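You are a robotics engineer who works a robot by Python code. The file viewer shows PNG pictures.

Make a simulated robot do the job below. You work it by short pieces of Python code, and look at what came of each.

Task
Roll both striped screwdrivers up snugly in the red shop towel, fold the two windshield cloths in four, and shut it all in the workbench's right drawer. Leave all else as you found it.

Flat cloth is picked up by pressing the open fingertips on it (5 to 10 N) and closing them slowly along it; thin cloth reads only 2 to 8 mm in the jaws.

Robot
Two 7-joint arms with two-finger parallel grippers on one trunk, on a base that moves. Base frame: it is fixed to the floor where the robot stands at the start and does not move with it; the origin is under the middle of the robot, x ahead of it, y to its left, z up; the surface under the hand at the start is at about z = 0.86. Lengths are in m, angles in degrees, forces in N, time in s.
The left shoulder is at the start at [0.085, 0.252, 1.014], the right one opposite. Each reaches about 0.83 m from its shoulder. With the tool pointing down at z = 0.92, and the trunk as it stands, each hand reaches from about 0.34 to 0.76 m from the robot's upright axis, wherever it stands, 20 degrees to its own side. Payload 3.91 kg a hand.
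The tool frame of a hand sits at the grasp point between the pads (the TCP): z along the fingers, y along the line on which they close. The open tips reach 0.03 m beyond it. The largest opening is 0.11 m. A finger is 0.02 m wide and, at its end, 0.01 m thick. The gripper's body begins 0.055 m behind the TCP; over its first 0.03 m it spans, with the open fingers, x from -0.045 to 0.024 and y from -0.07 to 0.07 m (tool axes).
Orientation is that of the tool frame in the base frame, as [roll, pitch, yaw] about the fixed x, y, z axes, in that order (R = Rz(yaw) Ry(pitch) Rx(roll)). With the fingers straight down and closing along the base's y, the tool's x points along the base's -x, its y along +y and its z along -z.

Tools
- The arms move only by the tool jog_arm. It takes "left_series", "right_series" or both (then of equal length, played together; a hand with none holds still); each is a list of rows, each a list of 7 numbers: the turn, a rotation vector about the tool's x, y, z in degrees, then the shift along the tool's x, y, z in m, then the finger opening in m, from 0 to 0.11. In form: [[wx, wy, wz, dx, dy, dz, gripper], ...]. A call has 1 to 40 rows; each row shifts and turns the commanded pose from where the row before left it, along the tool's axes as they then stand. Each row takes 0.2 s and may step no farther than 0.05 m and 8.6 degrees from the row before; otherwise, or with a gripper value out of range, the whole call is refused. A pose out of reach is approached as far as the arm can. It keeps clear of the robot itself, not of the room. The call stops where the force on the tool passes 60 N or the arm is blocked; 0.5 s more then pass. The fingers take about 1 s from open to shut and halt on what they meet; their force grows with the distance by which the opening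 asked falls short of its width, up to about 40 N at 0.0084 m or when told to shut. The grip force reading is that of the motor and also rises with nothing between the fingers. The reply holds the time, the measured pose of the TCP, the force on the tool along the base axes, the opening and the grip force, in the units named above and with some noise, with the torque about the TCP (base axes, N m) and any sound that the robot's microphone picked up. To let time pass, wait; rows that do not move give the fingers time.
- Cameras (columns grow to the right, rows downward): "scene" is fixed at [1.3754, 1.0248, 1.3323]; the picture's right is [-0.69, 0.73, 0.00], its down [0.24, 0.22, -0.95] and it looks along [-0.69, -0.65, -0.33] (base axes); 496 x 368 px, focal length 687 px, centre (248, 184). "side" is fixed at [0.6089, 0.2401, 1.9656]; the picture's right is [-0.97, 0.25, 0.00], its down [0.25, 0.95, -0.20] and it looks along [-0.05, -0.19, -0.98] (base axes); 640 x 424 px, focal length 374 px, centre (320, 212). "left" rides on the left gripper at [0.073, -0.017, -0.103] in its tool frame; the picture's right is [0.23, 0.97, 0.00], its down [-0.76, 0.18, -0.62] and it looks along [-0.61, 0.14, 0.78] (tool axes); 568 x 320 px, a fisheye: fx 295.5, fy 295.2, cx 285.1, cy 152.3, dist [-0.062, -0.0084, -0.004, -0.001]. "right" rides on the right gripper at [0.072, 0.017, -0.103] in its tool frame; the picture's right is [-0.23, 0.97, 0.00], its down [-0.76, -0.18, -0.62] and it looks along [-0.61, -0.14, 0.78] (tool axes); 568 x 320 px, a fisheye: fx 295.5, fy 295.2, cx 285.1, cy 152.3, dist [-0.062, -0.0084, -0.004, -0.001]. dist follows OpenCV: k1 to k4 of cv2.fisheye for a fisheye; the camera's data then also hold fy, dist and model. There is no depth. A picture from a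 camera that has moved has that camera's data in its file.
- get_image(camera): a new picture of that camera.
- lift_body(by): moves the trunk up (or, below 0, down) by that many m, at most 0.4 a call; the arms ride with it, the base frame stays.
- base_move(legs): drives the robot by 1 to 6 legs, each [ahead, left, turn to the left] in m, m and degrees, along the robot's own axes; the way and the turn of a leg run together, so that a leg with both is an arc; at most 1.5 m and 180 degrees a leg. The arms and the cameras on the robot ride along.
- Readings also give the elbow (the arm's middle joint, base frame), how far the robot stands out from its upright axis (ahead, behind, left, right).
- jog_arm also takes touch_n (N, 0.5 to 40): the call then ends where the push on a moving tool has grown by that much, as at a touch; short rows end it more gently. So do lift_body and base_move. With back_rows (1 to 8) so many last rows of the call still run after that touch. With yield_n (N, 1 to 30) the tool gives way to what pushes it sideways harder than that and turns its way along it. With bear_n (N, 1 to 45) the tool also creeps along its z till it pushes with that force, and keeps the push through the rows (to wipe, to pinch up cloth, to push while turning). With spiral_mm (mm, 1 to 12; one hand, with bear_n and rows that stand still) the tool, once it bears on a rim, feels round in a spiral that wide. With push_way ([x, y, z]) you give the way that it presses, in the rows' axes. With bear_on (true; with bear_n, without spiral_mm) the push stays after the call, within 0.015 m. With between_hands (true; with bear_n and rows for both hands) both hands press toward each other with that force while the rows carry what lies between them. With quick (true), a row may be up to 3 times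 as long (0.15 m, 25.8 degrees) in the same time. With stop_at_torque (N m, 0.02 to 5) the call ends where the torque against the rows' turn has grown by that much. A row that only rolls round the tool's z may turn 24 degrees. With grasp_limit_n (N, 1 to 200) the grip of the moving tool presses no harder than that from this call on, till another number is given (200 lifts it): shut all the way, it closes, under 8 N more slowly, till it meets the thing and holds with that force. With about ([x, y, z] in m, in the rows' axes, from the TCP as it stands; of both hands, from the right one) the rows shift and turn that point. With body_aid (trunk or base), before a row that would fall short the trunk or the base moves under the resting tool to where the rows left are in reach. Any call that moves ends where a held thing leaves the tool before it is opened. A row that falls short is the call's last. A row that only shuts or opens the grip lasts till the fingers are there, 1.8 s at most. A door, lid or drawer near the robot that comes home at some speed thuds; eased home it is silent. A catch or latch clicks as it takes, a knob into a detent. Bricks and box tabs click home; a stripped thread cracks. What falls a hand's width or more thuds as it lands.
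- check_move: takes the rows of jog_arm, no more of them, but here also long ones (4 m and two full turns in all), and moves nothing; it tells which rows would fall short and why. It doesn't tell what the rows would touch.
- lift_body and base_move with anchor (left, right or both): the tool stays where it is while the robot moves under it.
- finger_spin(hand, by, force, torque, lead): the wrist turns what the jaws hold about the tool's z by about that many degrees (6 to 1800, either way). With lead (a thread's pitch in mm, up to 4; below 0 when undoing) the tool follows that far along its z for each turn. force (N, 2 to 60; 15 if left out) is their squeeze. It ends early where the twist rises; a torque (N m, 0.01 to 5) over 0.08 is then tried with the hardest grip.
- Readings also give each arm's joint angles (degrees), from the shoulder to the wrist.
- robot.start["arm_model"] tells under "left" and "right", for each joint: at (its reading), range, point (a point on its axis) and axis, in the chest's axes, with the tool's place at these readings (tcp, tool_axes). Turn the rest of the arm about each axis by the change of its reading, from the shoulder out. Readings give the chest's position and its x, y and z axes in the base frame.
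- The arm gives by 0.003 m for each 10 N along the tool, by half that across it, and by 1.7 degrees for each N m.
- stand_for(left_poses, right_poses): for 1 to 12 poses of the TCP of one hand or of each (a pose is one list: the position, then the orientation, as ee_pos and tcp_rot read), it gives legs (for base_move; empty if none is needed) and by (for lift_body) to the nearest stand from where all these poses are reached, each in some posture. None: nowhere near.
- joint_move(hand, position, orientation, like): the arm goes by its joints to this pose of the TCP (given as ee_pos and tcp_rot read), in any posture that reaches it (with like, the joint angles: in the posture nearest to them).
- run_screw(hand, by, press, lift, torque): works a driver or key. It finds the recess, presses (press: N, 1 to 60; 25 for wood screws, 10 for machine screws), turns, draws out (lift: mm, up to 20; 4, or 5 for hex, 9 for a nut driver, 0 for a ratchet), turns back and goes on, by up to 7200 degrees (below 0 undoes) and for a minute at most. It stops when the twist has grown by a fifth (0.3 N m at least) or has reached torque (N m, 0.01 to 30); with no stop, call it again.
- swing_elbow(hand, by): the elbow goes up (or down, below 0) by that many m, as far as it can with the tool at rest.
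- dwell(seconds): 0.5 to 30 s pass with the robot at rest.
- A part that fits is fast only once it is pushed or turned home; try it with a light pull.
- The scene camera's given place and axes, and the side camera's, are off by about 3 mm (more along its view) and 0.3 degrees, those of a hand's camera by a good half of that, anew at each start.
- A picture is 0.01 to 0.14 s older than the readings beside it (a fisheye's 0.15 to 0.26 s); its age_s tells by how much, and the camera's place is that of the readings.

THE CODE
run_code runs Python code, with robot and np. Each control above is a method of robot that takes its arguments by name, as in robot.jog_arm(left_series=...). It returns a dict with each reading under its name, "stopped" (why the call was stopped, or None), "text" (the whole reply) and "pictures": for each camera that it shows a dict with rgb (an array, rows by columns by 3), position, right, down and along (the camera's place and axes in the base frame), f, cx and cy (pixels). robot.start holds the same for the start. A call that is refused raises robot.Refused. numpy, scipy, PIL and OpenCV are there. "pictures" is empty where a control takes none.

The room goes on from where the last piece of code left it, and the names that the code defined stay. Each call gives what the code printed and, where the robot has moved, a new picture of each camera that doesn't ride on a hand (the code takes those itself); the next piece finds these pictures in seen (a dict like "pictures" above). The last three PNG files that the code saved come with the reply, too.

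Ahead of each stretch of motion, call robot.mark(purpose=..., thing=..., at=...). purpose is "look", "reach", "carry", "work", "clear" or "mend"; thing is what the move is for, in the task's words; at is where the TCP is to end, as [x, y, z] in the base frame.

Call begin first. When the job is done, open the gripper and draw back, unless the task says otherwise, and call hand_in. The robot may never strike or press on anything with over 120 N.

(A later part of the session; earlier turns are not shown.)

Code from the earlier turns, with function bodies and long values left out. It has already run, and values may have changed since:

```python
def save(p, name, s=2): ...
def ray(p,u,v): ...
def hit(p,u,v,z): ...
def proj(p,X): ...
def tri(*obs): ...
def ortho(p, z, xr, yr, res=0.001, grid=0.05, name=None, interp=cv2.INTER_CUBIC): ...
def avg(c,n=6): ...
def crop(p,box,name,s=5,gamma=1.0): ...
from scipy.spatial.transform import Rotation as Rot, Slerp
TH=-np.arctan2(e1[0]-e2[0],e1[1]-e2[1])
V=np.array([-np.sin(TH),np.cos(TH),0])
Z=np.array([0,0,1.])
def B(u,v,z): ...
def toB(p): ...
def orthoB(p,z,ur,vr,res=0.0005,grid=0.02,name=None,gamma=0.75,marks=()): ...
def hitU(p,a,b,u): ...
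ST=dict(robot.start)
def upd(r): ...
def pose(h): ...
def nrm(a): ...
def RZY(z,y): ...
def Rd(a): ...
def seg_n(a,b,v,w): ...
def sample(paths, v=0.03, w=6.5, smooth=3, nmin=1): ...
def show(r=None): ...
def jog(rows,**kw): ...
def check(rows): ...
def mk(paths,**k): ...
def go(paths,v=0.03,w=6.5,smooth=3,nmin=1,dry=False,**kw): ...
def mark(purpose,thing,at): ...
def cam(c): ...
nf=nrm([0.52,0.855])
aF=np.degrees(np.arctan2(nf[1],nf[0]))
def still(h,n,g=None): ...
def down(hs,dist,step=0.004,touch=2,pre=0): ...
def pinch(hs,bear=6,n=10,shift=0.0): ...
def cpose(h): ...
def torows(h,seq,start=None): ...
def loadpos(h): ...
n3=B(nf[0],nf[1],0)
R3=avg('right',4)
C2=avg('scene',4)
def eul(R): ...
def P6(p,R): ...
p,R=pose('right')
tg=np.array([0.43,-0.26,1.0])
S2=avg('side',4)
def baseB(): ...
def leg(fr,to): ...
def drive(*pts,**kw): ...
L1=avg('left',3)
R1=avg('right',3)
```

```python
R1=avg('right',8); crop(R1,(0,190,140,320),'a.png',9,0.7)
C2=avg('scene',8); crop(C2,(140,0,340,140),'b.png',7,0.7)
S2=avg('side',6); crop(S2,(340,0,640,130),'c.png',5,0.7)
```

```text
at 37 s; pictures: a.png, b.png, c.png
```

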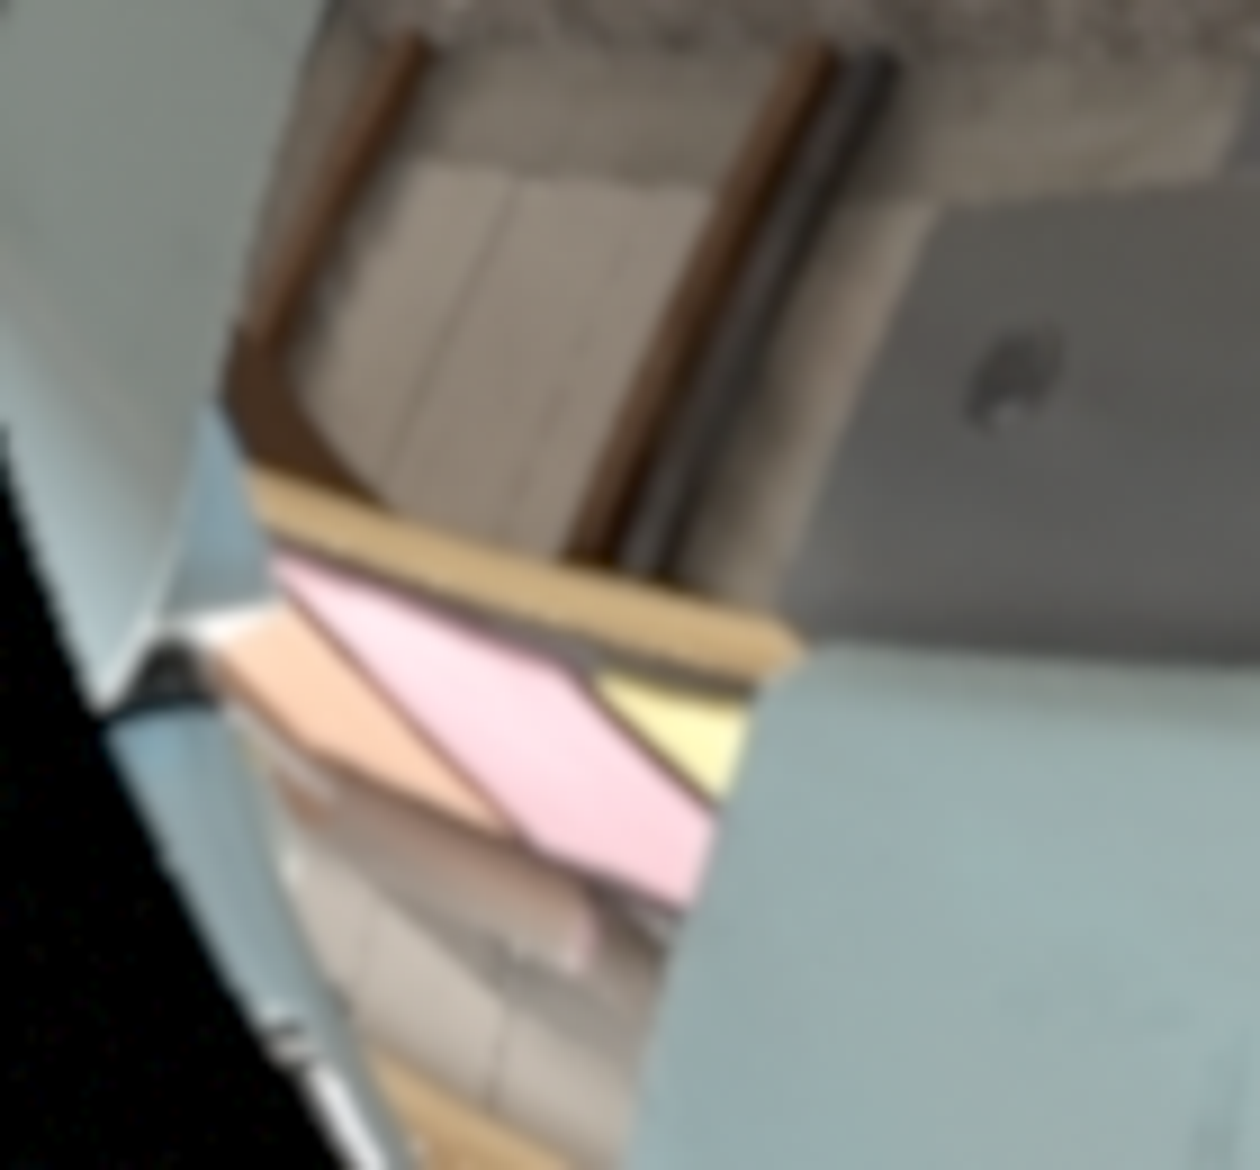

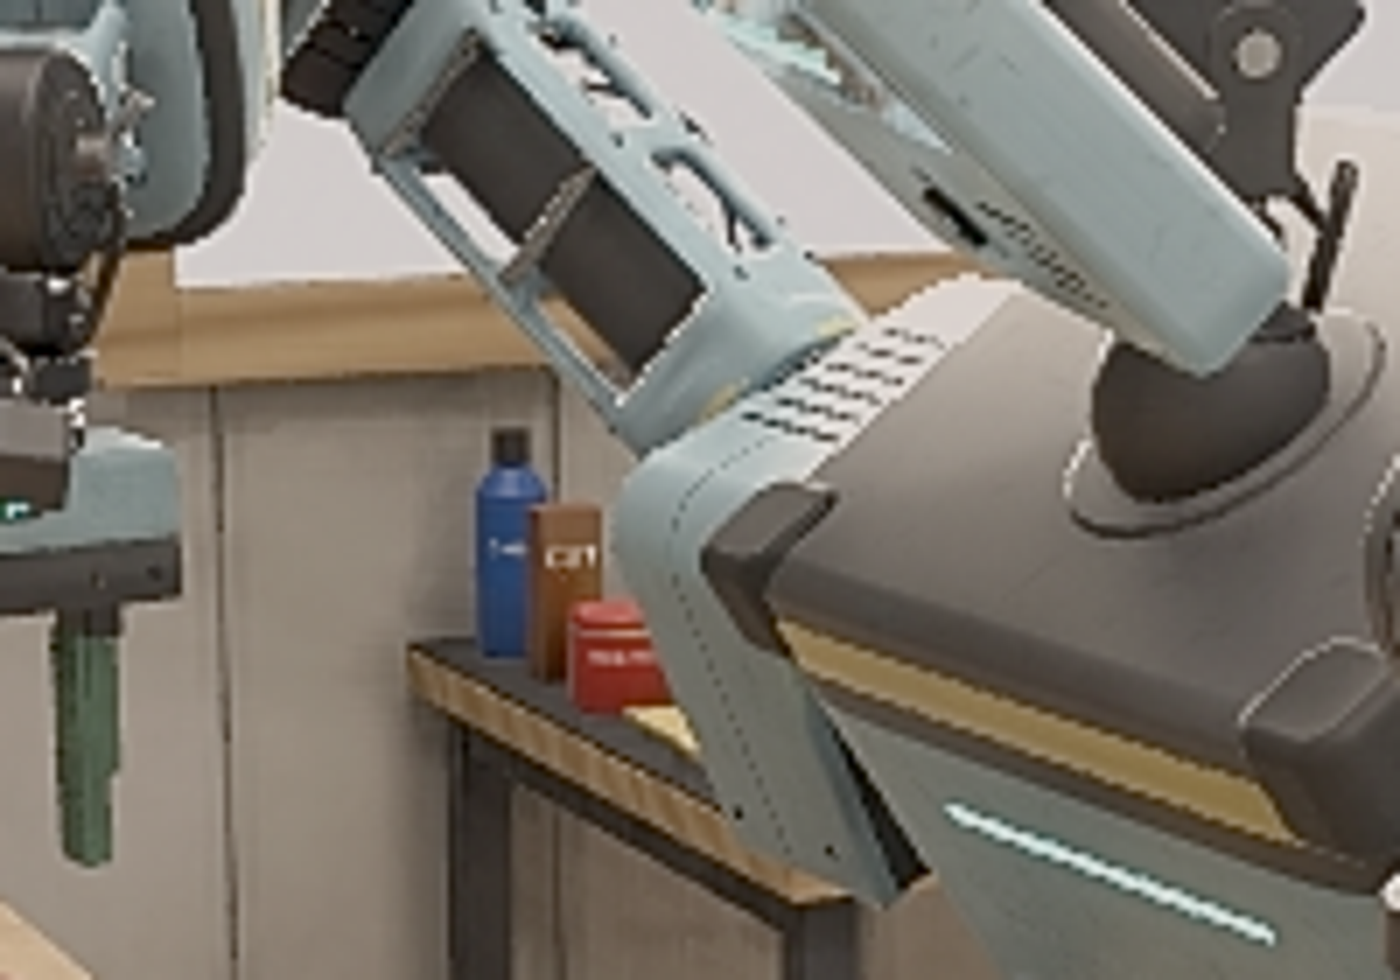

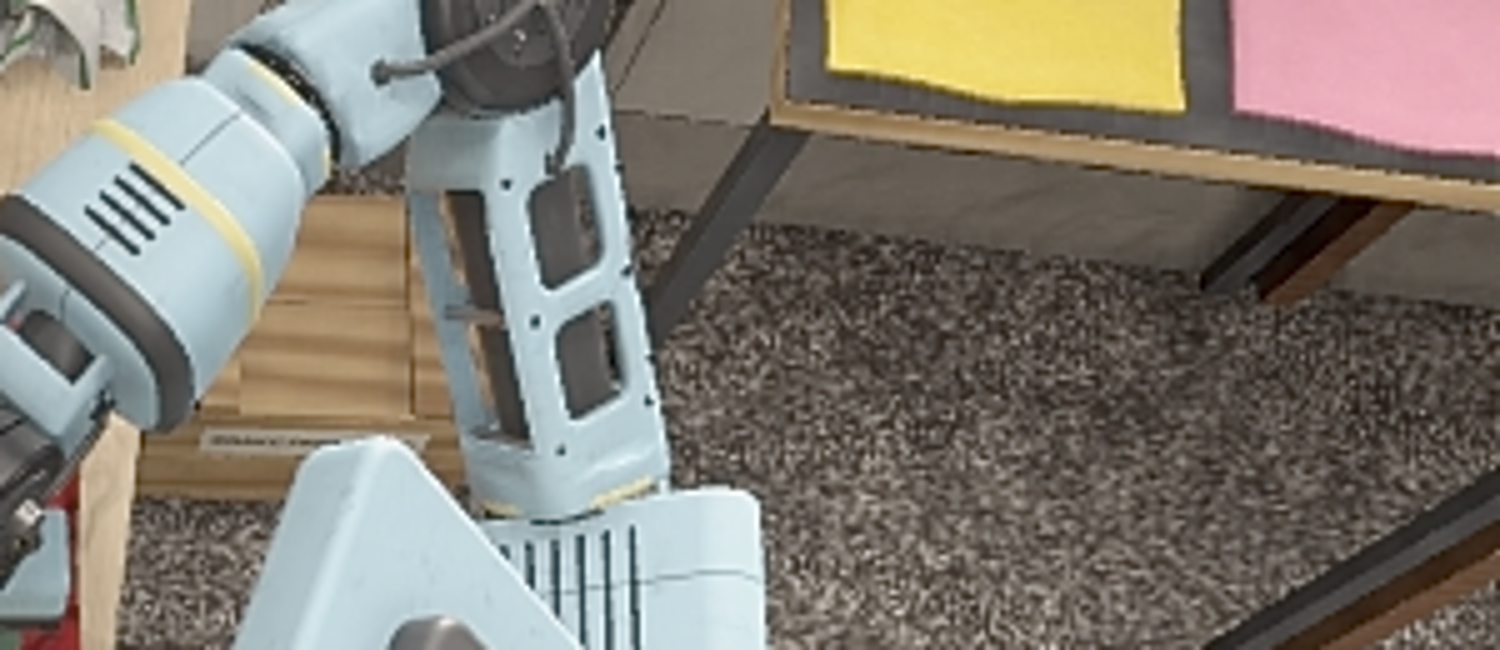

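```python
mark('reach','both striped screwdrivers',B(0.64,0.611,0.897))
path={'left':[(B(0.62,0.62,0.975),Rd(8),0.08),(B(0.64,0.611,0.945),Rd(-0.8),0.075)]}
go(path,dry=True)
r=go(path)
L1=avg('left',4); save(L1,'a.png',2.5)
orthoB(L1,0.877,(0.54,0.74),(0.46,0.76),0.00025,0.02,'b.png');
```

```text
17 rows; every row is in reach
left B [0.6406 0.6109 0.9448] z [-0.  0. -1.] y [ 1.   -0.02 -0.  ] F [ 0.4 -0.1  0.2] op 0.0749 gf 0.0 q [-23.2, 143.1, 54.7, 72.6, 118.4, -84.8, -69.3]
right B [0.5016 0.0179 1.0001] z [ 0. -0. -1.] y [0.99 0.13 0.  ] F [-0.1 -0.2 -0.1] op 0.0452 gf 0.0 q [10.7, 135.9, 39.8, 116.9, -50.3, 77.6, -44.9]
t 40.4 base B [0.0465 0.2416] head 4.8 chest [0.1191 0.2467 1.0277] stopped None
at 40 s; pictures: scene, side, a.png, b.png
```

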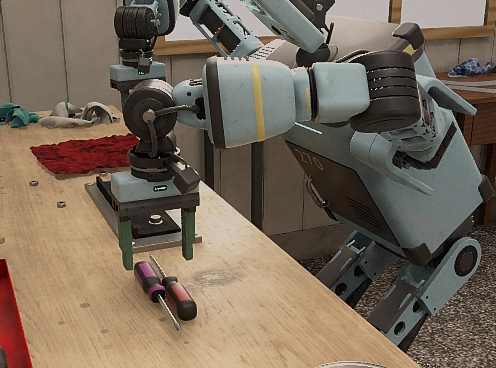

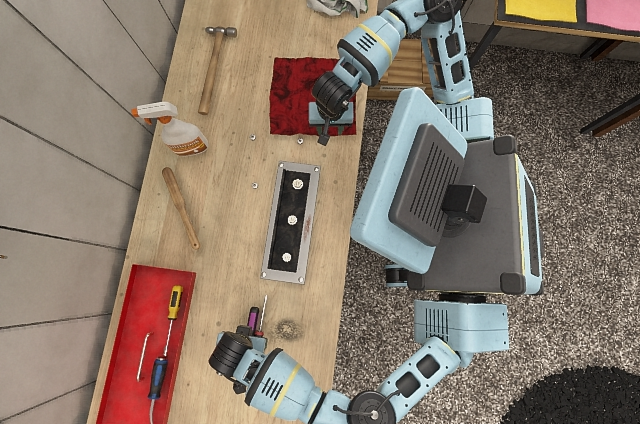

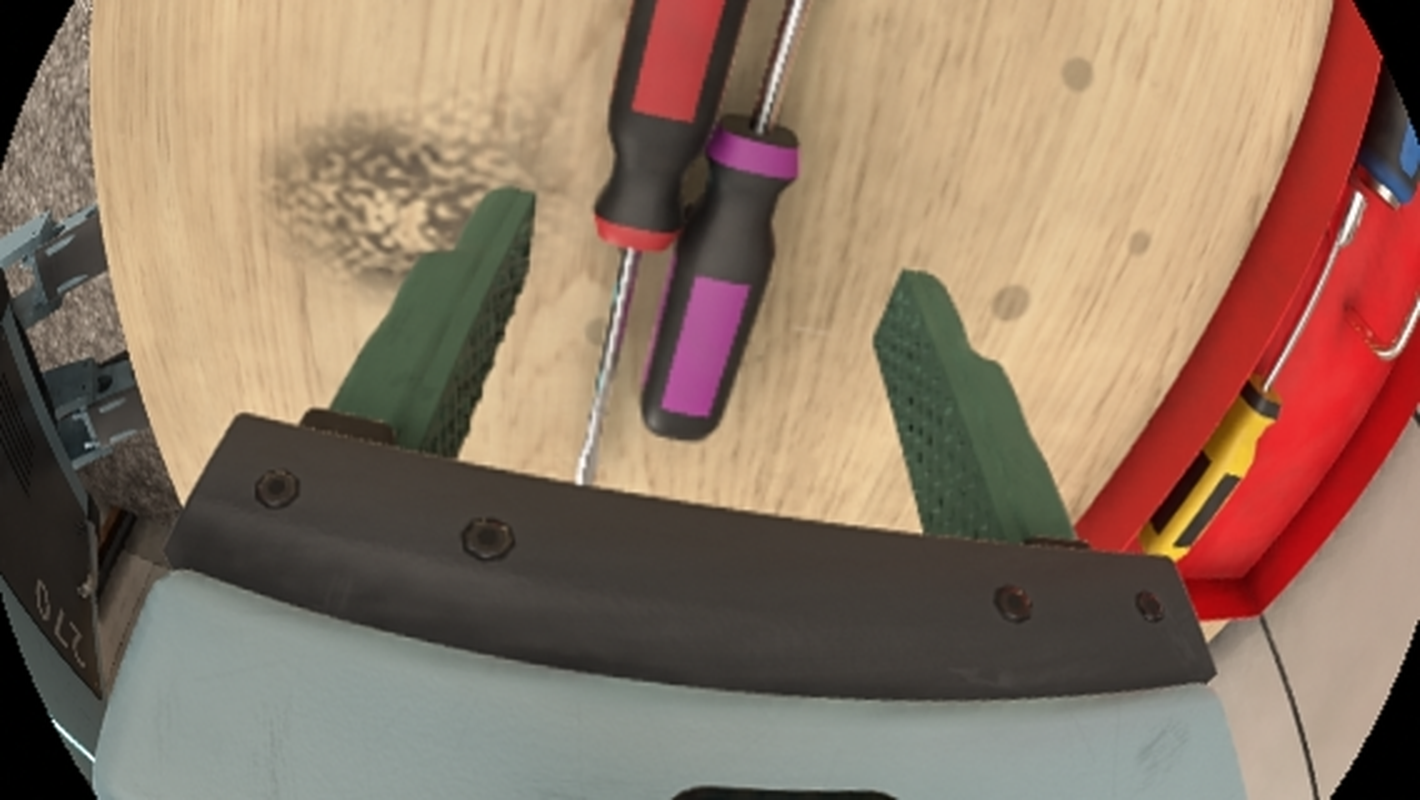

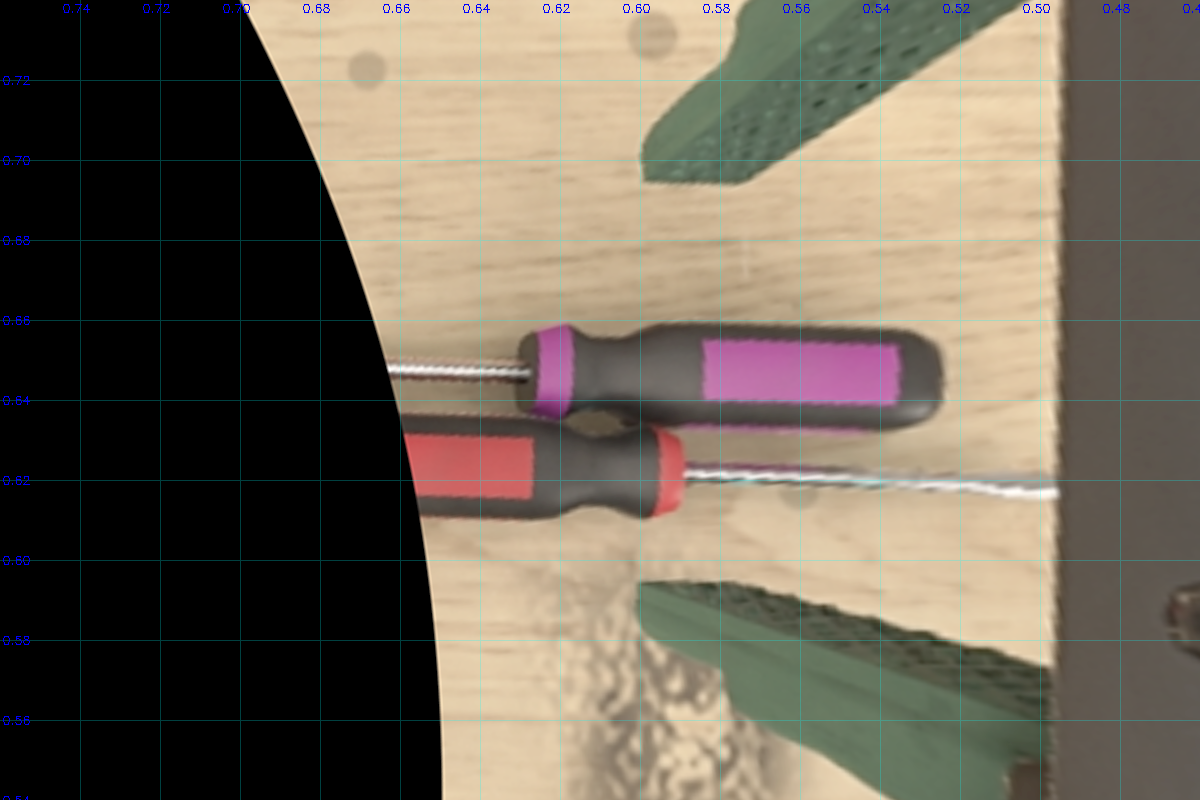

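```python
mark('reach','both striped screwdrivers',B(0.635,0.608,0.898))
r=go({'left':[(B(0.635,0.608,0.925),Rd(-1.5),0.068),(B(0.635,0.608,0.898),Rd(-1.5),0.062)]},v=0.014)
r=jog({'left':[[0,0,0,0,0,0,g] for g in (0.055,0.048,0.04,0.03,0.025,0.025)]},grasp_limit_n=28); show(r)
L1=avg('left',3); save(L1,'a.png',2.5)
```

```text
left B [0.6343 0.6077 0.8984] z [ 0. -0. -1.] y [ 1.   -0.03  0.  ] F [0.3 0.  0.4] op 0.0617 gf 0.0 q [-25.9, 141.1, 53.2, 78.0, 115.9, -78.7, -67.0]
right B [0.5014 0.0178 1.0003] z [ 0. -0. -1.] y [0.99 0.13 0.  ] F [-0.3 -0.1 -0.1] op 0.0452 gf 0.0 q [10.7, 135.8, 39.8, 116.9, -50.3, 77.6, -44.9]
t 41.9 base B [0.0465 0.2416] head 4.8 chest [0.1189 0.2467 1.0277] stopped None
left B [0.6342 0.6079 0.8989] z [ 0.01 -0.   -1.  ] y [ 1.   -0.03  0.01] F [-0.3  0.4  0. ] op 0.0459 gf 23.0 q [-25.8, 141.0, 53.2, 78.1, 115.9, -78.7, -67.1]
right B [0.5014 0.0178 1.0003] z [ 0. -0. -1.] y [0.99 0.13 0.  ] F [-0.2 -0.3 -0.1] op 0.0452 gf 0.0 q [10.7, 135.9, 39.8, 116.9, -50.3, 77.6, -44.9]
t 58.1 base B [0.0465 0.2416] head 4.8 chest [0.1189 0.2467 1.0277] stopped None
at 61 s; pictures: scene, side, a.png
```

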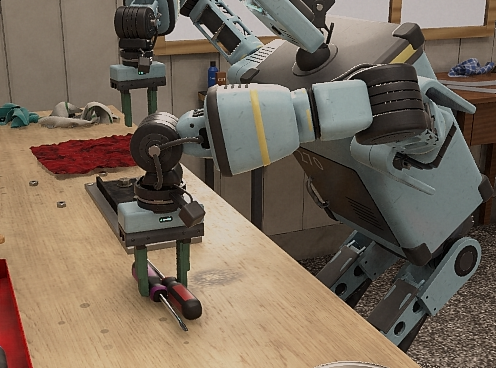

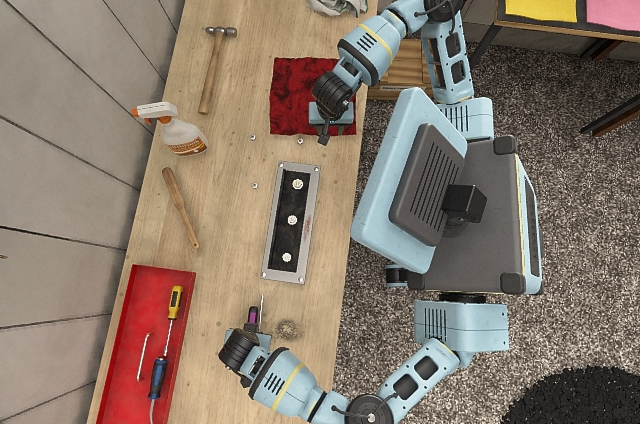

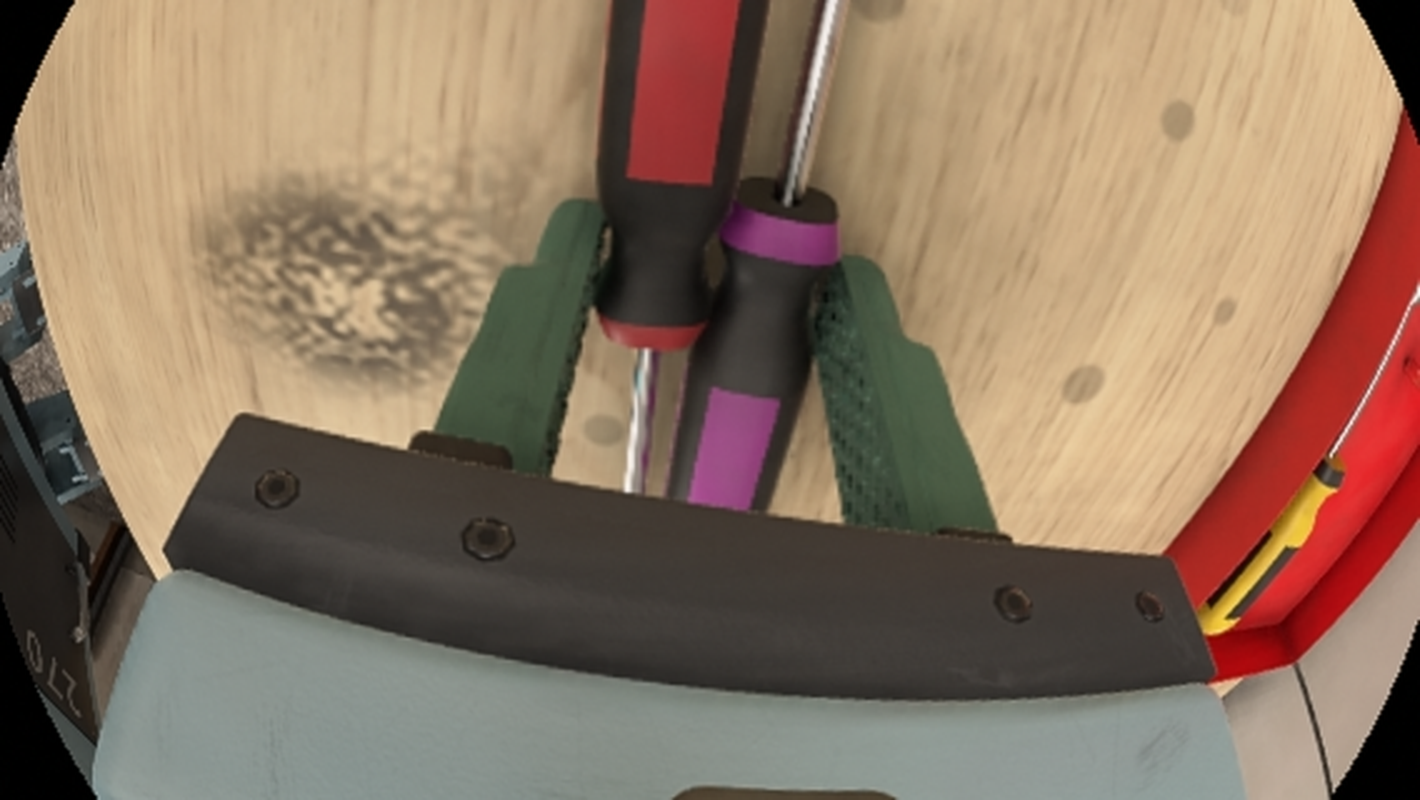

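```python
p,R=pose('left')
mark('carry','both striped screwdrivers',B(0.535,-0.147,0.90))
r=go({'left':[(p+0.05*Z,R,0.025)]},v=0.018)
L1=avg('left',2); save(L1,'a.png',2)
C2=avg('scene',2); crop(C2,(90,200,250,350),'b.png',6,0.8)
```

```text
left B [0.6347 0.6079 0.9482] z [ 0.01 -0.   -1.  ] y [ 1.   -0.03  0.01] F [ 0.1 -0.1 -1.8] op 0.0459 gf 23.0 q [-22.1, 142.1, 54.6, 75.0, 118.3, -84.3, -68.7]
right B [0.5015 0.0178 1.0003] z [ 0. -0. -1.] y [0.99 0.13 0.  ] F [-0.2 -0.1 -0.1] op 0.0452 gf 0.1 q [10.7, 135.9, 39.8, 116.9, -50.3, 77.6, -44.9]
t 63.1 base B [0.0465 0.2416] head 4.8 chest [0.119  0.2467 1.0277] stopped None
at 67 s; pictures: scene, side, a.png, b.png
```

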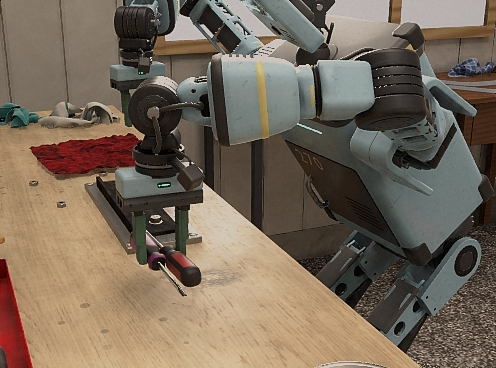

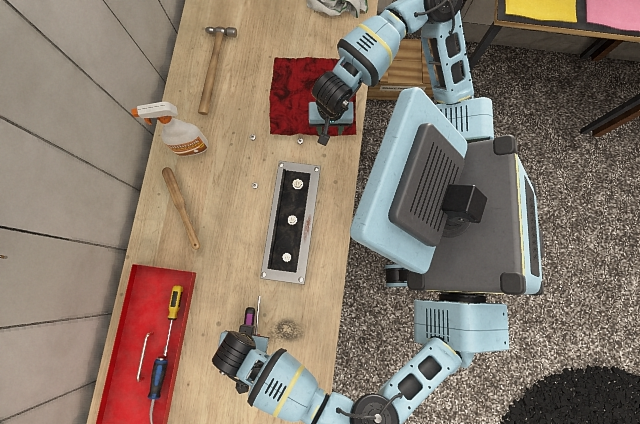

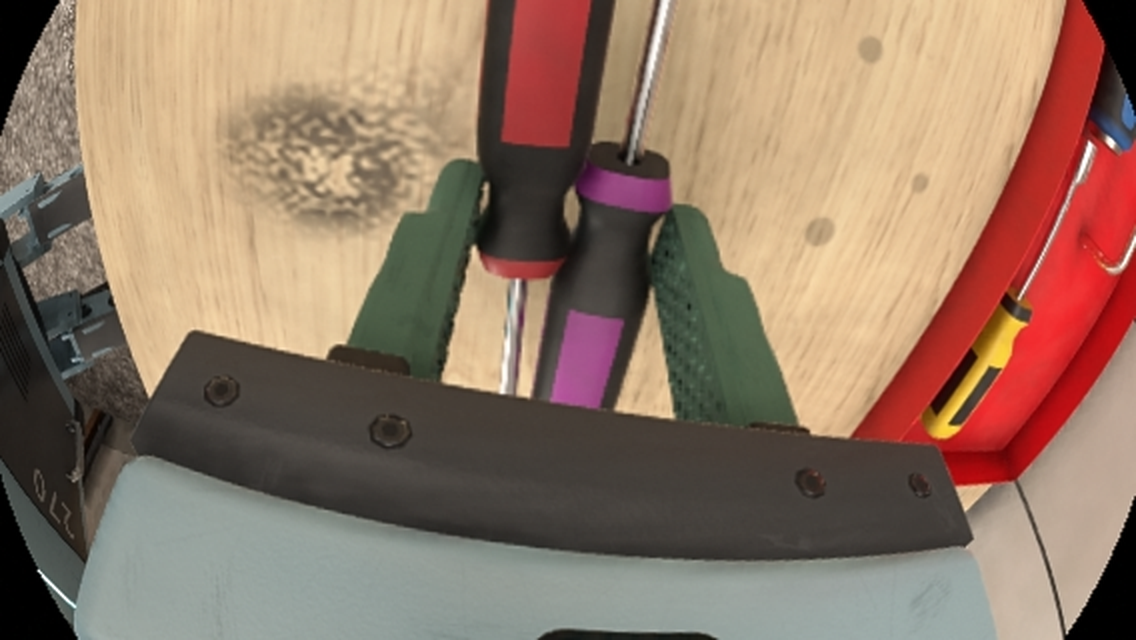

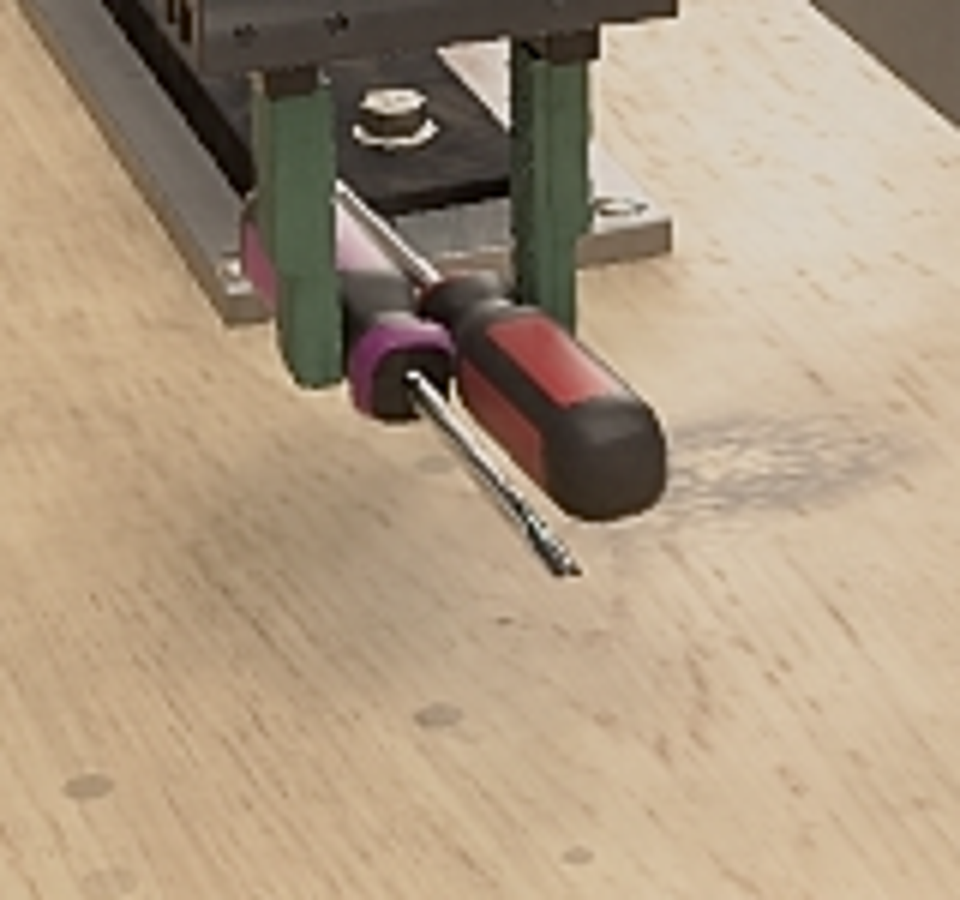

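```python
path={'left':[(B(0.60,0.53,0.972),Rd(3),0.025),(B(0.531,0.322,0.972),Rd(11),0.025)]}
go(path,dry=True)
r=go(path)
r=drive((0.045,-0.165,3.5))
L1=avg('left',3); save(L1,'a.png',2)
R1=avg('right',3); save(R1,'b.png',2)
S2=avg('side',3); orthoB(S2,0.866,(0.38,0.78),(-0.34,0.10),0.0004,0.02,'c.png');
```

```text
13 rows; left hand would fall short: row 8, 9, 10, 11, 12, 13 (row 8: joint 2 at its end (1 is at the shoulder); short by 0.017 m and 0.0 degrees; another posture of the arm reaches the last pose; with body_aid the robot looks for a place from which the rows are in reach)
left B [0.5712 0.4444 0.9719] z [ 0.  0. -1.] y [0.99 0.12 0.  ] F [ 0.3  0.  -1.4] op 0.0459 gf 22.8 q [-38.8, 146.6, 92.3, 93.5, 104.3, -100.4, -26.5]
right B [0.5012 0.0177 1.0005] z [ 0. -0. -1.] y [0.99 0.13 0.  ] F [-0.   0.1 -0.1] op 0.0452 gf 0.1 q [10.8, 135.8, 39.8, 116.9, -50.3, 77.6, -44.9]
t 71.7 base B [0.0465 0.2416] head 4.8 chest [0.1187 0.2466 1.0274] stopped None
legs [[-0.031 -0.405 -1.347]]
left B [0.5731 0.0296 0.9714] z [ 0.  0. -1.] y [0.99 0.1  0.  ] F [ 0.4 -0.2 -1.4] op 0.0455 gf 22.8 q [-38.7, 146.7, 92.1, 93.5, 104.3, -100.2, -26.6]
right B [ 0.4988 -0.3958  1.0001] z [ 0. -0. -1.] y [0.99 0.12 0.  ] F [0.1 0.  0. ] op 0.0452 gf 0.2 q [10.8, 135.9, 39.8, 116.9, -50.3, 77.6, -44.9]
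t 87.0 base B [ 0.0536 -0.1694] head 4.2 chest [ 0.1186 -0.163   1.0273] stopped None
at 95 s; pictures: scene, side, a.png, b.png, c.png
```

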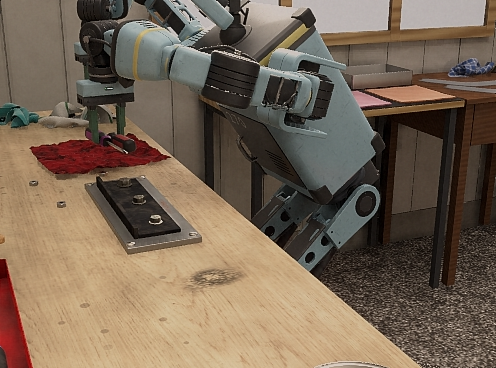

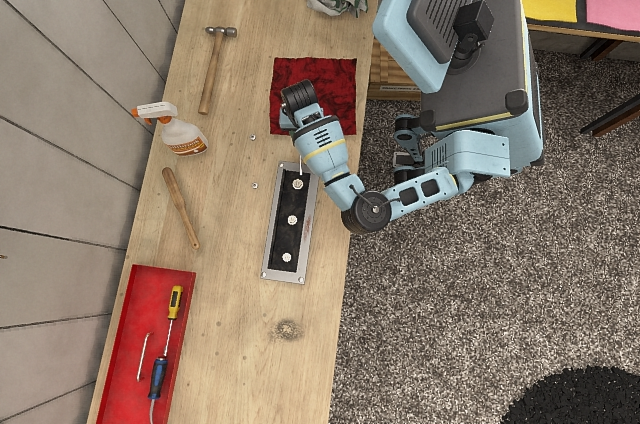

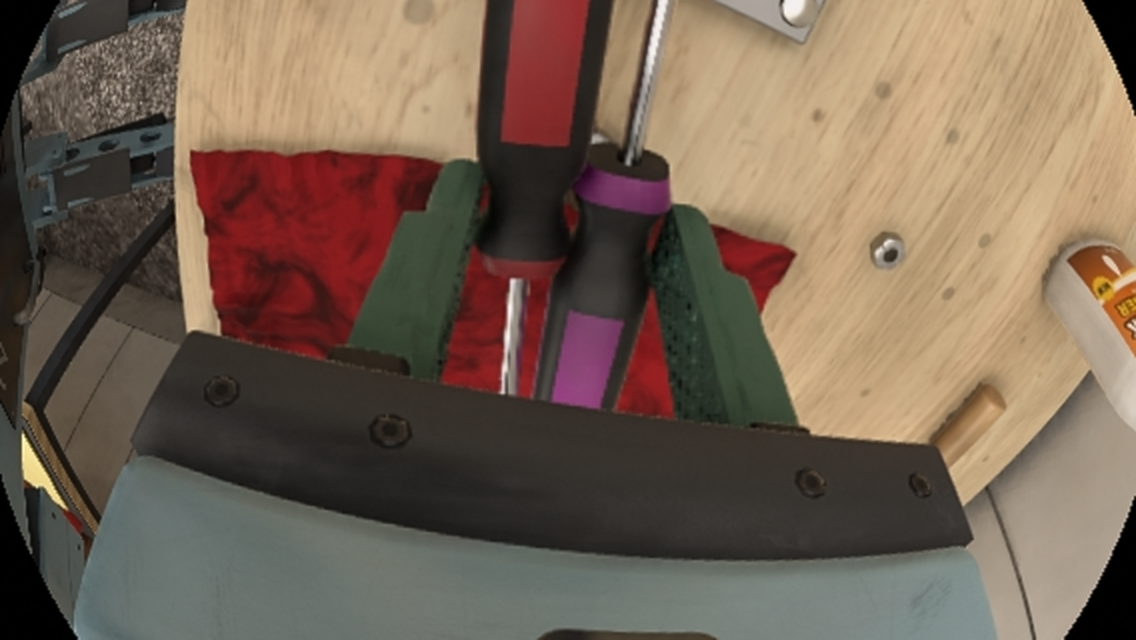

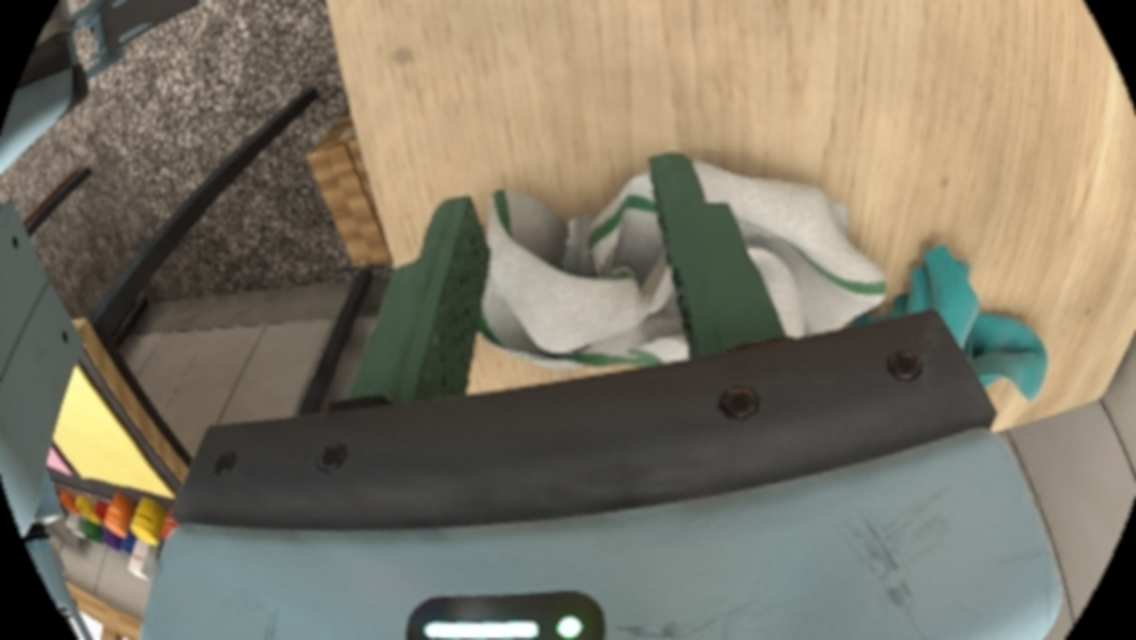

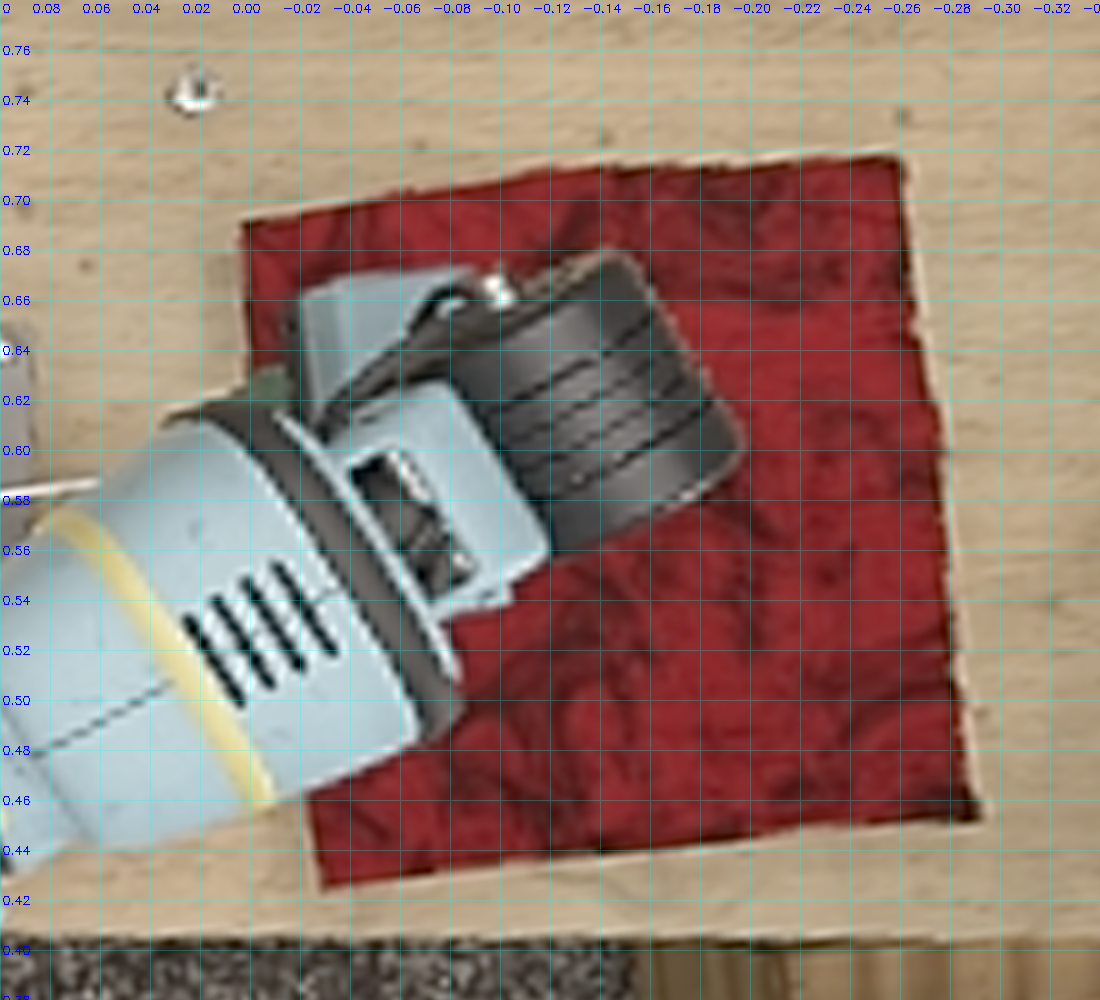

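```python
from scipy.optimize import least_squares
AM=robot.start['arm_model']
def fk_chest(h,q,pts=False):
    m=AM[h]; T=np.eye(4); out=[]
    for i in range(7):
        ax=nrm(m['axis'][i]); pt=np.array(m['point'][i]); Rm=Rot.from_rotvec(ax*np.radians(q[i]-m['at'][i])).as_matrix()
        out.append(T[:3,:3]@pt+T[:3,3])
        Ti=np.eye(4); Ti[:3,:3]=Rm; Ti[:3,3]=pt-Rm@pt; T=T@Ti
    p=T[:3,:3]@np.array(m['tcp'])+T[:3,3]; Rm=T[:3,:3]@np.array(m['tool_axes']).T
    return (p,Rm,np.array(out)) if pts else (p,Rm)
def chest(): return np.array(ST['chest position'],float), np.array(ST['chest axes'],float).T
def fk(h,q,ch=None):
    c,C=ch or chest(); p,Rm,o=fk_chest(h,q,True); return c+C@p, C@Rm, o@C.T+c
for h in('left','right'):
    p,Rm,o=fk(h,ST[h+'_joint angles']); print(h,p-pose(h)[0],np.degrees((Rot.from_matrix(Rm).inv()*pose(h)[1]).magnitude()), o[3]-ST[h+'_elbow'], toB(o[5]))
def ik(h,p,R,q0,ch=None,wm=0.02):
    rg=np.array(AM[h]['range']); mid=rg.mean(1); half=(rg[:,1]-rg[:,0])/2; Rt=R.as_matrix()
    def f(q):
        a,Rm,_=fk(h,q,ch)
        return np.concatenate([(a-p)*10, Rot.from_matrix(Rm.T@Rt).as_rotvec()*2, wm*((q-mid)/half)**5])
    s=least_squares(f,np.clip(q0,rg[:,0]+1,rg[:,1]-1),bounds=(rg[:,0],rg[:,1]),max_nfev=60,x_scale=30)
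    a,Rm,o=fk(h,s.x,ch)
    return s.x, np.linalg.norm(a-p), np.min(np.minimum(s.x-rg[:,0],rg[:,1]-s.x)), o[3]
def chestAt(b,z,pitch,fwd=0.068):
    a=np.radians(b[2])+TH; Rz=Rot.from_euler('z',a); C=(Rz*Rot.from_euler('y',pitch,degrees=True)).as_matrix()
    return B(b[0],b[1],0)+Rz.apply([fwd,0,z]), C
b=baseB()
for z,pitch in((1.027,35),(1.12,35),(1.12,20),(1.2,20),(1.25,10),(1.25,0)):
    ch=chestAt(b,z,pitch,0.068 if pitch>30 else 0.04)
    for tg in(B(0.535,-0.147,0.9),B(0.455,-0.07,0.895),B(0.68,-0.05,0.895)):
        q,e,m,el=ik('left',tg,Rd(6),np.array(ST['left_joint angles']),ch)
        print(z,pitch,toB(tg)[:2],q.round(),round(e,4),round(m),toB(el).round(2))
print(robot.stand_for(left_poses=[P6(B(0.535,-0.147,0.9),Rd(9))]))
go({'left':[(B(0.535,-0.147,0.95),Rd(9),0.025),(B(0.535,-0.147,0.905),Rd(9),0.025)]},dry=True)
```

```text
left [0.     0.     0.0002] 0.10726821773124164 [-0.0005 -0.0002  0.0005] [0.5726 0.0289 1.1615]
right [ 0.0001  0.0001 -0.0001] 0.03748978543930476 [ 0.0003 -0.0001 -0.0003] [ 0.498  -0.3955  1.19  ]
1.027 35 [ 0.535 -0.147] [-45. 147.  90. 114.  98. -74.  -7.] 0.0681 0 [0.4  0.27 1.07]
1.027 35 [ 0.455 -0.07 ] [-43. 147.  90. 123. 102. -86.   1.] 0.0168 0 [0.4  0.27 1.08]
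1.027 35 [ 0.68 -0.05] [-48. 147.  90.  91.  94. -77. -30.] 0.0611 0 [0.4  0.27 1.05]
1.12 35 [ 0.535 -0.147] [-59. 147.  90. 115.  84. -72.  -6.] 0.068 0 [0.4  0.27 1.09]
1.12 35 [ 0.455 -0.07 ] [-59. 147.  90. 124.  85. -86.   2.] 0.0165 0 [0.4  0.27 1.09]
1.12 35 [ 0.68 -0.05] [-58. 147.  90.  91.  86. -73. -30.] 0.0609 0 [0.4  0.27 1.09]
1.12 20 [ 0.535 -0.147] [-66. 147.  81. 112.  89. -64.  -9.] 0.0753 0 [0.38 0.26 1.13]
1.12 20 [ 0.455 -0.07 ] [-66. 147.  81. 120.  89. -77.  -2.] 0.0202 0 [0.38 0.26 1.13]
1.12 20 [ 0.68 -0.05] [-66. 147.  79.  89.  92. -64. -32.] 0.0736 0 [0.38 0.26 1.13]
1.2 20 [ 0.535 -0.147] [-66. 147.  70. 112.  84. -53.  -8.] 0.0902 0 [0.38 0.27 1.2 ]
1.2 20 [ 0.455 -0.07 ] [-66. 147.  67. 119.  82. -63.  -1.] 0.0323 0 [0.38 0.27 1.2 ]
1.2 20 [ 0.68 -0.05] [-66. 147.  69.  90.  91. -52. -31.] 0.089 0 [0.38 0.27 1.2 ]
1.25 10 [ 0.535 -0.147] [-66. 147.  54. 115.  85. -38.  -7.] 0.1296 0 [0.37 0.27 1.3 ]
1.25 10 [ 0.455 -0.07 ] [-66. 147.  49. 122.  80. -43.  -0.] 0.069 0 [0.37 0.27 1.3 ]
1.25 10 [ 0.68 -0.05] [-66. 147.  51.  96.  96. -36. -29.] 0.1303 0 [0.37 0.27 1.3 ]
1.25 0 [ 0.535 -0.147] [-66. 147.  45. 120.  89. -31.  -7.] 0.1598 0 [0.36 0.27 1.35]
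1.25 0 [ 0.455 -0.07 ] [-66. 147.  40. 126.  82. -34.  -0.] 0.0987 0 [0.36 0.27 1.35]
1.25 0 [ 0.68 -0.05] [-66. 147.  41. 103. 100. -30. -29.] 0.1635 0 [0.36 0.27 1.35]
{'stopped': None, 'text': 'legs: []\nby: 0.0', 'legs': [], 'by': 0.0, 'pictures': {}}
10 rows; left hand would fall short: row 1, 2, 3, 4, 5, 6, 7, 8 (row 1: joint 2 at its end (1 is at the shoulder); short by 0.008 m and 0.0 degrees; another posture of the arm reaches the last pose; with body_aid the robot looks for a place from which the rows are in reach)
at 98 s; pictures: scene, side
```

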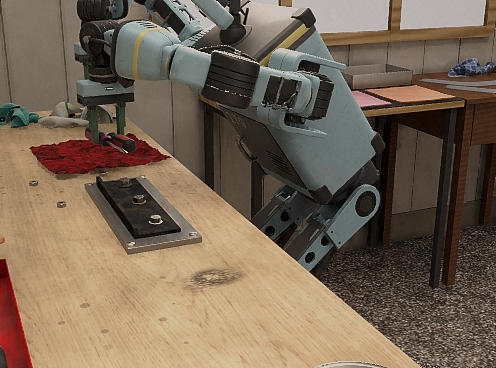

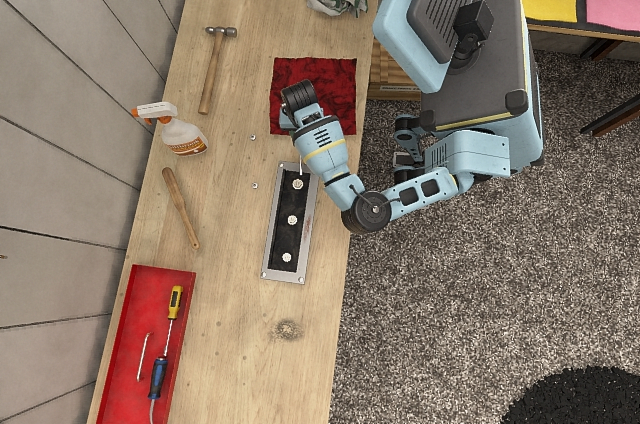

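```python
def flipq(q): q=np.array(q,float); return np.array([q[0]+180,180-q[1],q[2]-180,*q[3:]])
qL=np.array(ST['left_joint angles']); qR=np.array(ST['right_joint angles'])
def tilt(R,deg,ax=None): # lean the hand's body toward +u (deg>0)
    ax=V if ax is None else ax
    return Rot.from_rotvec(ax*np.radians(deg))*R
for h,q,tgs in(('left',qL,[(0.535,-0.147,0.96,0),(0.535,-0.147,0.9,0),(0.455,-0.07,0.895,0),(0.56,-0.06,0.92,35),(0.68,-0.05,0.895,0),(0.49,-0.07,0.92,-35)]),
               ('right',qR,[(0.47,-0.3,0.98,0),(0.47,-0.24,0.895,0),(0.58,-0.23,0.92,35),(0.69,-0.22,0.895,0),(0.5,-0.24,0.92,-35)])):
    for t in tgs:
        qq,e,m,el=ik(h,B(*t[:3]),tilt(Rd(6),t[3]),flipq(q)); print(h,t,qq.round(),round(e,4),round(m),toB(el).round(2))
def sweep(h,q0,q1,n=9):
    for s in np.linspace(0,1,n):
        p,Rm,o=fk(h,q0+(q1-q0)*s); print(round(s,2),toB(p).round(3),'z',toB(Rm[:,2]).round(2),'y',toB(Rm[:,1]).round(2),'el',toB(o[3]).round(2))
q1=ik('left',B(0.535,-0.147,0.96),Rd(9),flipq(qL))[0]; sweep('left',qL,q1)
q2=ik('right',B(0.47,-0.33,0.98),Rd(6),flipq(qR))[0]; sweep('right',qR,q2)
```

```text
left (0.535, -0.147, 0.96, 0) [144.  10. -91.  89. 109. -92.  -9.] 0.0 23 [0.43 0.14 1.13]
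left (0.535, -0.147, 0.9, 0) [139.  11. -94.  92. 104. -88.  -7.] 0.0 27 [0.44 0.15 1.09]
left (0.455, -0.07, 0.895, 0) [139.  27. -92. 118. 103. -88.   3.] 0.0 26 [0.41 0.24 1.09]
left (0.56, -0.06, 0.92, 35) [ 141.   10. -109.   64.  138. -107.  -36.] 0.0 8 [0.44 0.14 1.1 ]
left (0.68, -0.05, 0.895, 0) [136.  10. -99.  60. 103. -90. -40.] 0.0 25 [0.44 0.14 1.08]
left (0.49, -0.07, 0.92, -35) [142.  27. -93. 132.  70. -90.  18.] 0.0 12 [0.4  0.24 1.1 ]
right (0.47, -0.3, 0.98, 0) [148.  43. -87. 121. -66.  97. -12.] 0.0 18 [ 0.41 -0.6   1.12]
right (0.47, -0.24, 0.895, 0) [139.  33. -93. 121. -77.  88.  -4.] 0.0 23 [ 0.45 -0.55  1.09]
right (0.58, -0.23, 0.92, 35) [ 144.   14. -115.   66.  -38.  103.  -45.] 0.0 12 [ 0.47 -0.45  1.11]
right (0.69, -0.22, 0.895, 0) [ 138.   15. -100.   64.  -76.   89.  -44.] 0.0 26 [ 0.48 -0.45  1.08]
right (0.5, -0.24, 0.92, -35) [ 144.   32.  -96.  135. -109.   92.   12.] 0.0 9 [ 0.45 -0.54  1.11]
0.0 [0.573 0.03  0.972] z [ 0.  0. -1.] y [0.99 0.1  0.  ] el [0.39 0.27 1.1 ]
0.12 [0.565 0.213 1.03 ] z [ 0.1   0.14 -0.99] y [0.84 0.51 0.15] el [0.29 0.34 1.16]
0.25 [0.499 0.359 1.037] z [ 0.13  0.07 -0.99] y [0.57 0.81 0.13] el [0.18 0.39 1.14]
0.38 [0.449 0.419 0.972] z [ 0.18 -0.17 -0.97] y [ 0.37  0.93 -0.09] el [0.12 0.42 1.06]
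0.5 [0.471 0.376 0.89 ] z [ 0.2  -0.46 -0.87] y [ 0.37  0.85 -0.36] el [0.14 0.42 0.96]
0.62 [0.538 0.248 0.862] z [ 0.1  -0.66 -0.75] y [ 0.54  0.66 -0.51] el [0.23 0.38 0.91]
0.75 [0.58  0.08  0.898] z [-0.09 -0.66 -0.75] y [ 0.75  0.44 -0.48] el [0.34 0.32 0.92]
0.88 [ 0.566 -0.067  0.944] z [-0.17 -0.42 -0.89] y [ 0.91  0.27 -0.3 ] el [0.42 0.24 1.01]
1.0 [ 0.535 -0.147  0.96 ] z [ 0. -0. -1.] y [0.99 0.16 0.  ] el [0.43 0.14 1.13]
0.0 [ 0.499 -0.396  1.   ] z [ 0. -0. -1.] y [0.99 0.12 0.  ] el [ 0.29 -0.62  1.24]
0.12 [ 0.489 -0.481  1.02 ] z [ 0.07  0.07 -0.99] y [ 0.99 -0.15  0.06] el [ 0.22 -0.67  1.21]
0.25 [ 0.471 -0.532  1.011] z [ 0.11  0.2  -0.97] y [ 0.94 -0.34  0.04] el [ 0.18 -0.71  1.16]
0.38 [ 0.462 -0.542  0.986] z [ 0.11  0.34 -0.93] y [ 0.91 -0.4  -0.04] el [ 0.17 -0.74  1.09]
0.5 [ 0.467 -0.516  0.964] z [ 0.07  0.46 -0.89] y [ 0.93 -0.36 -0.12] el [ 0.2  -0.74  1.03]
0.62 [ 0.476 -0.465  0.954] z [-0.01  0.5  -0.87] y [ 0.96 -0.24 -0.15] el [ 0.25 -0.73  1.  ]
0.75 [ 0.479 -0.407  0.958] z [-0.09  0.44 -0.9 ] y [ 0.99 -0.09 -0.14] el [ 0.31 -0.71  1.01]
0.88 [ 0.475 -0.358  0.968] z [-0.09  0.26 -0.96] y [ 1.    0.03 -0.09] el [ 0.37 -0.67  1.05]
1.0 [ 0.47 -0.33  0.98] z [-0.  0. -1.] y [0.99 0.1  0.  ] el [ 0.39 -0.62  1.11]
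at 98 s; pictures: none, as the robot has not moved
```

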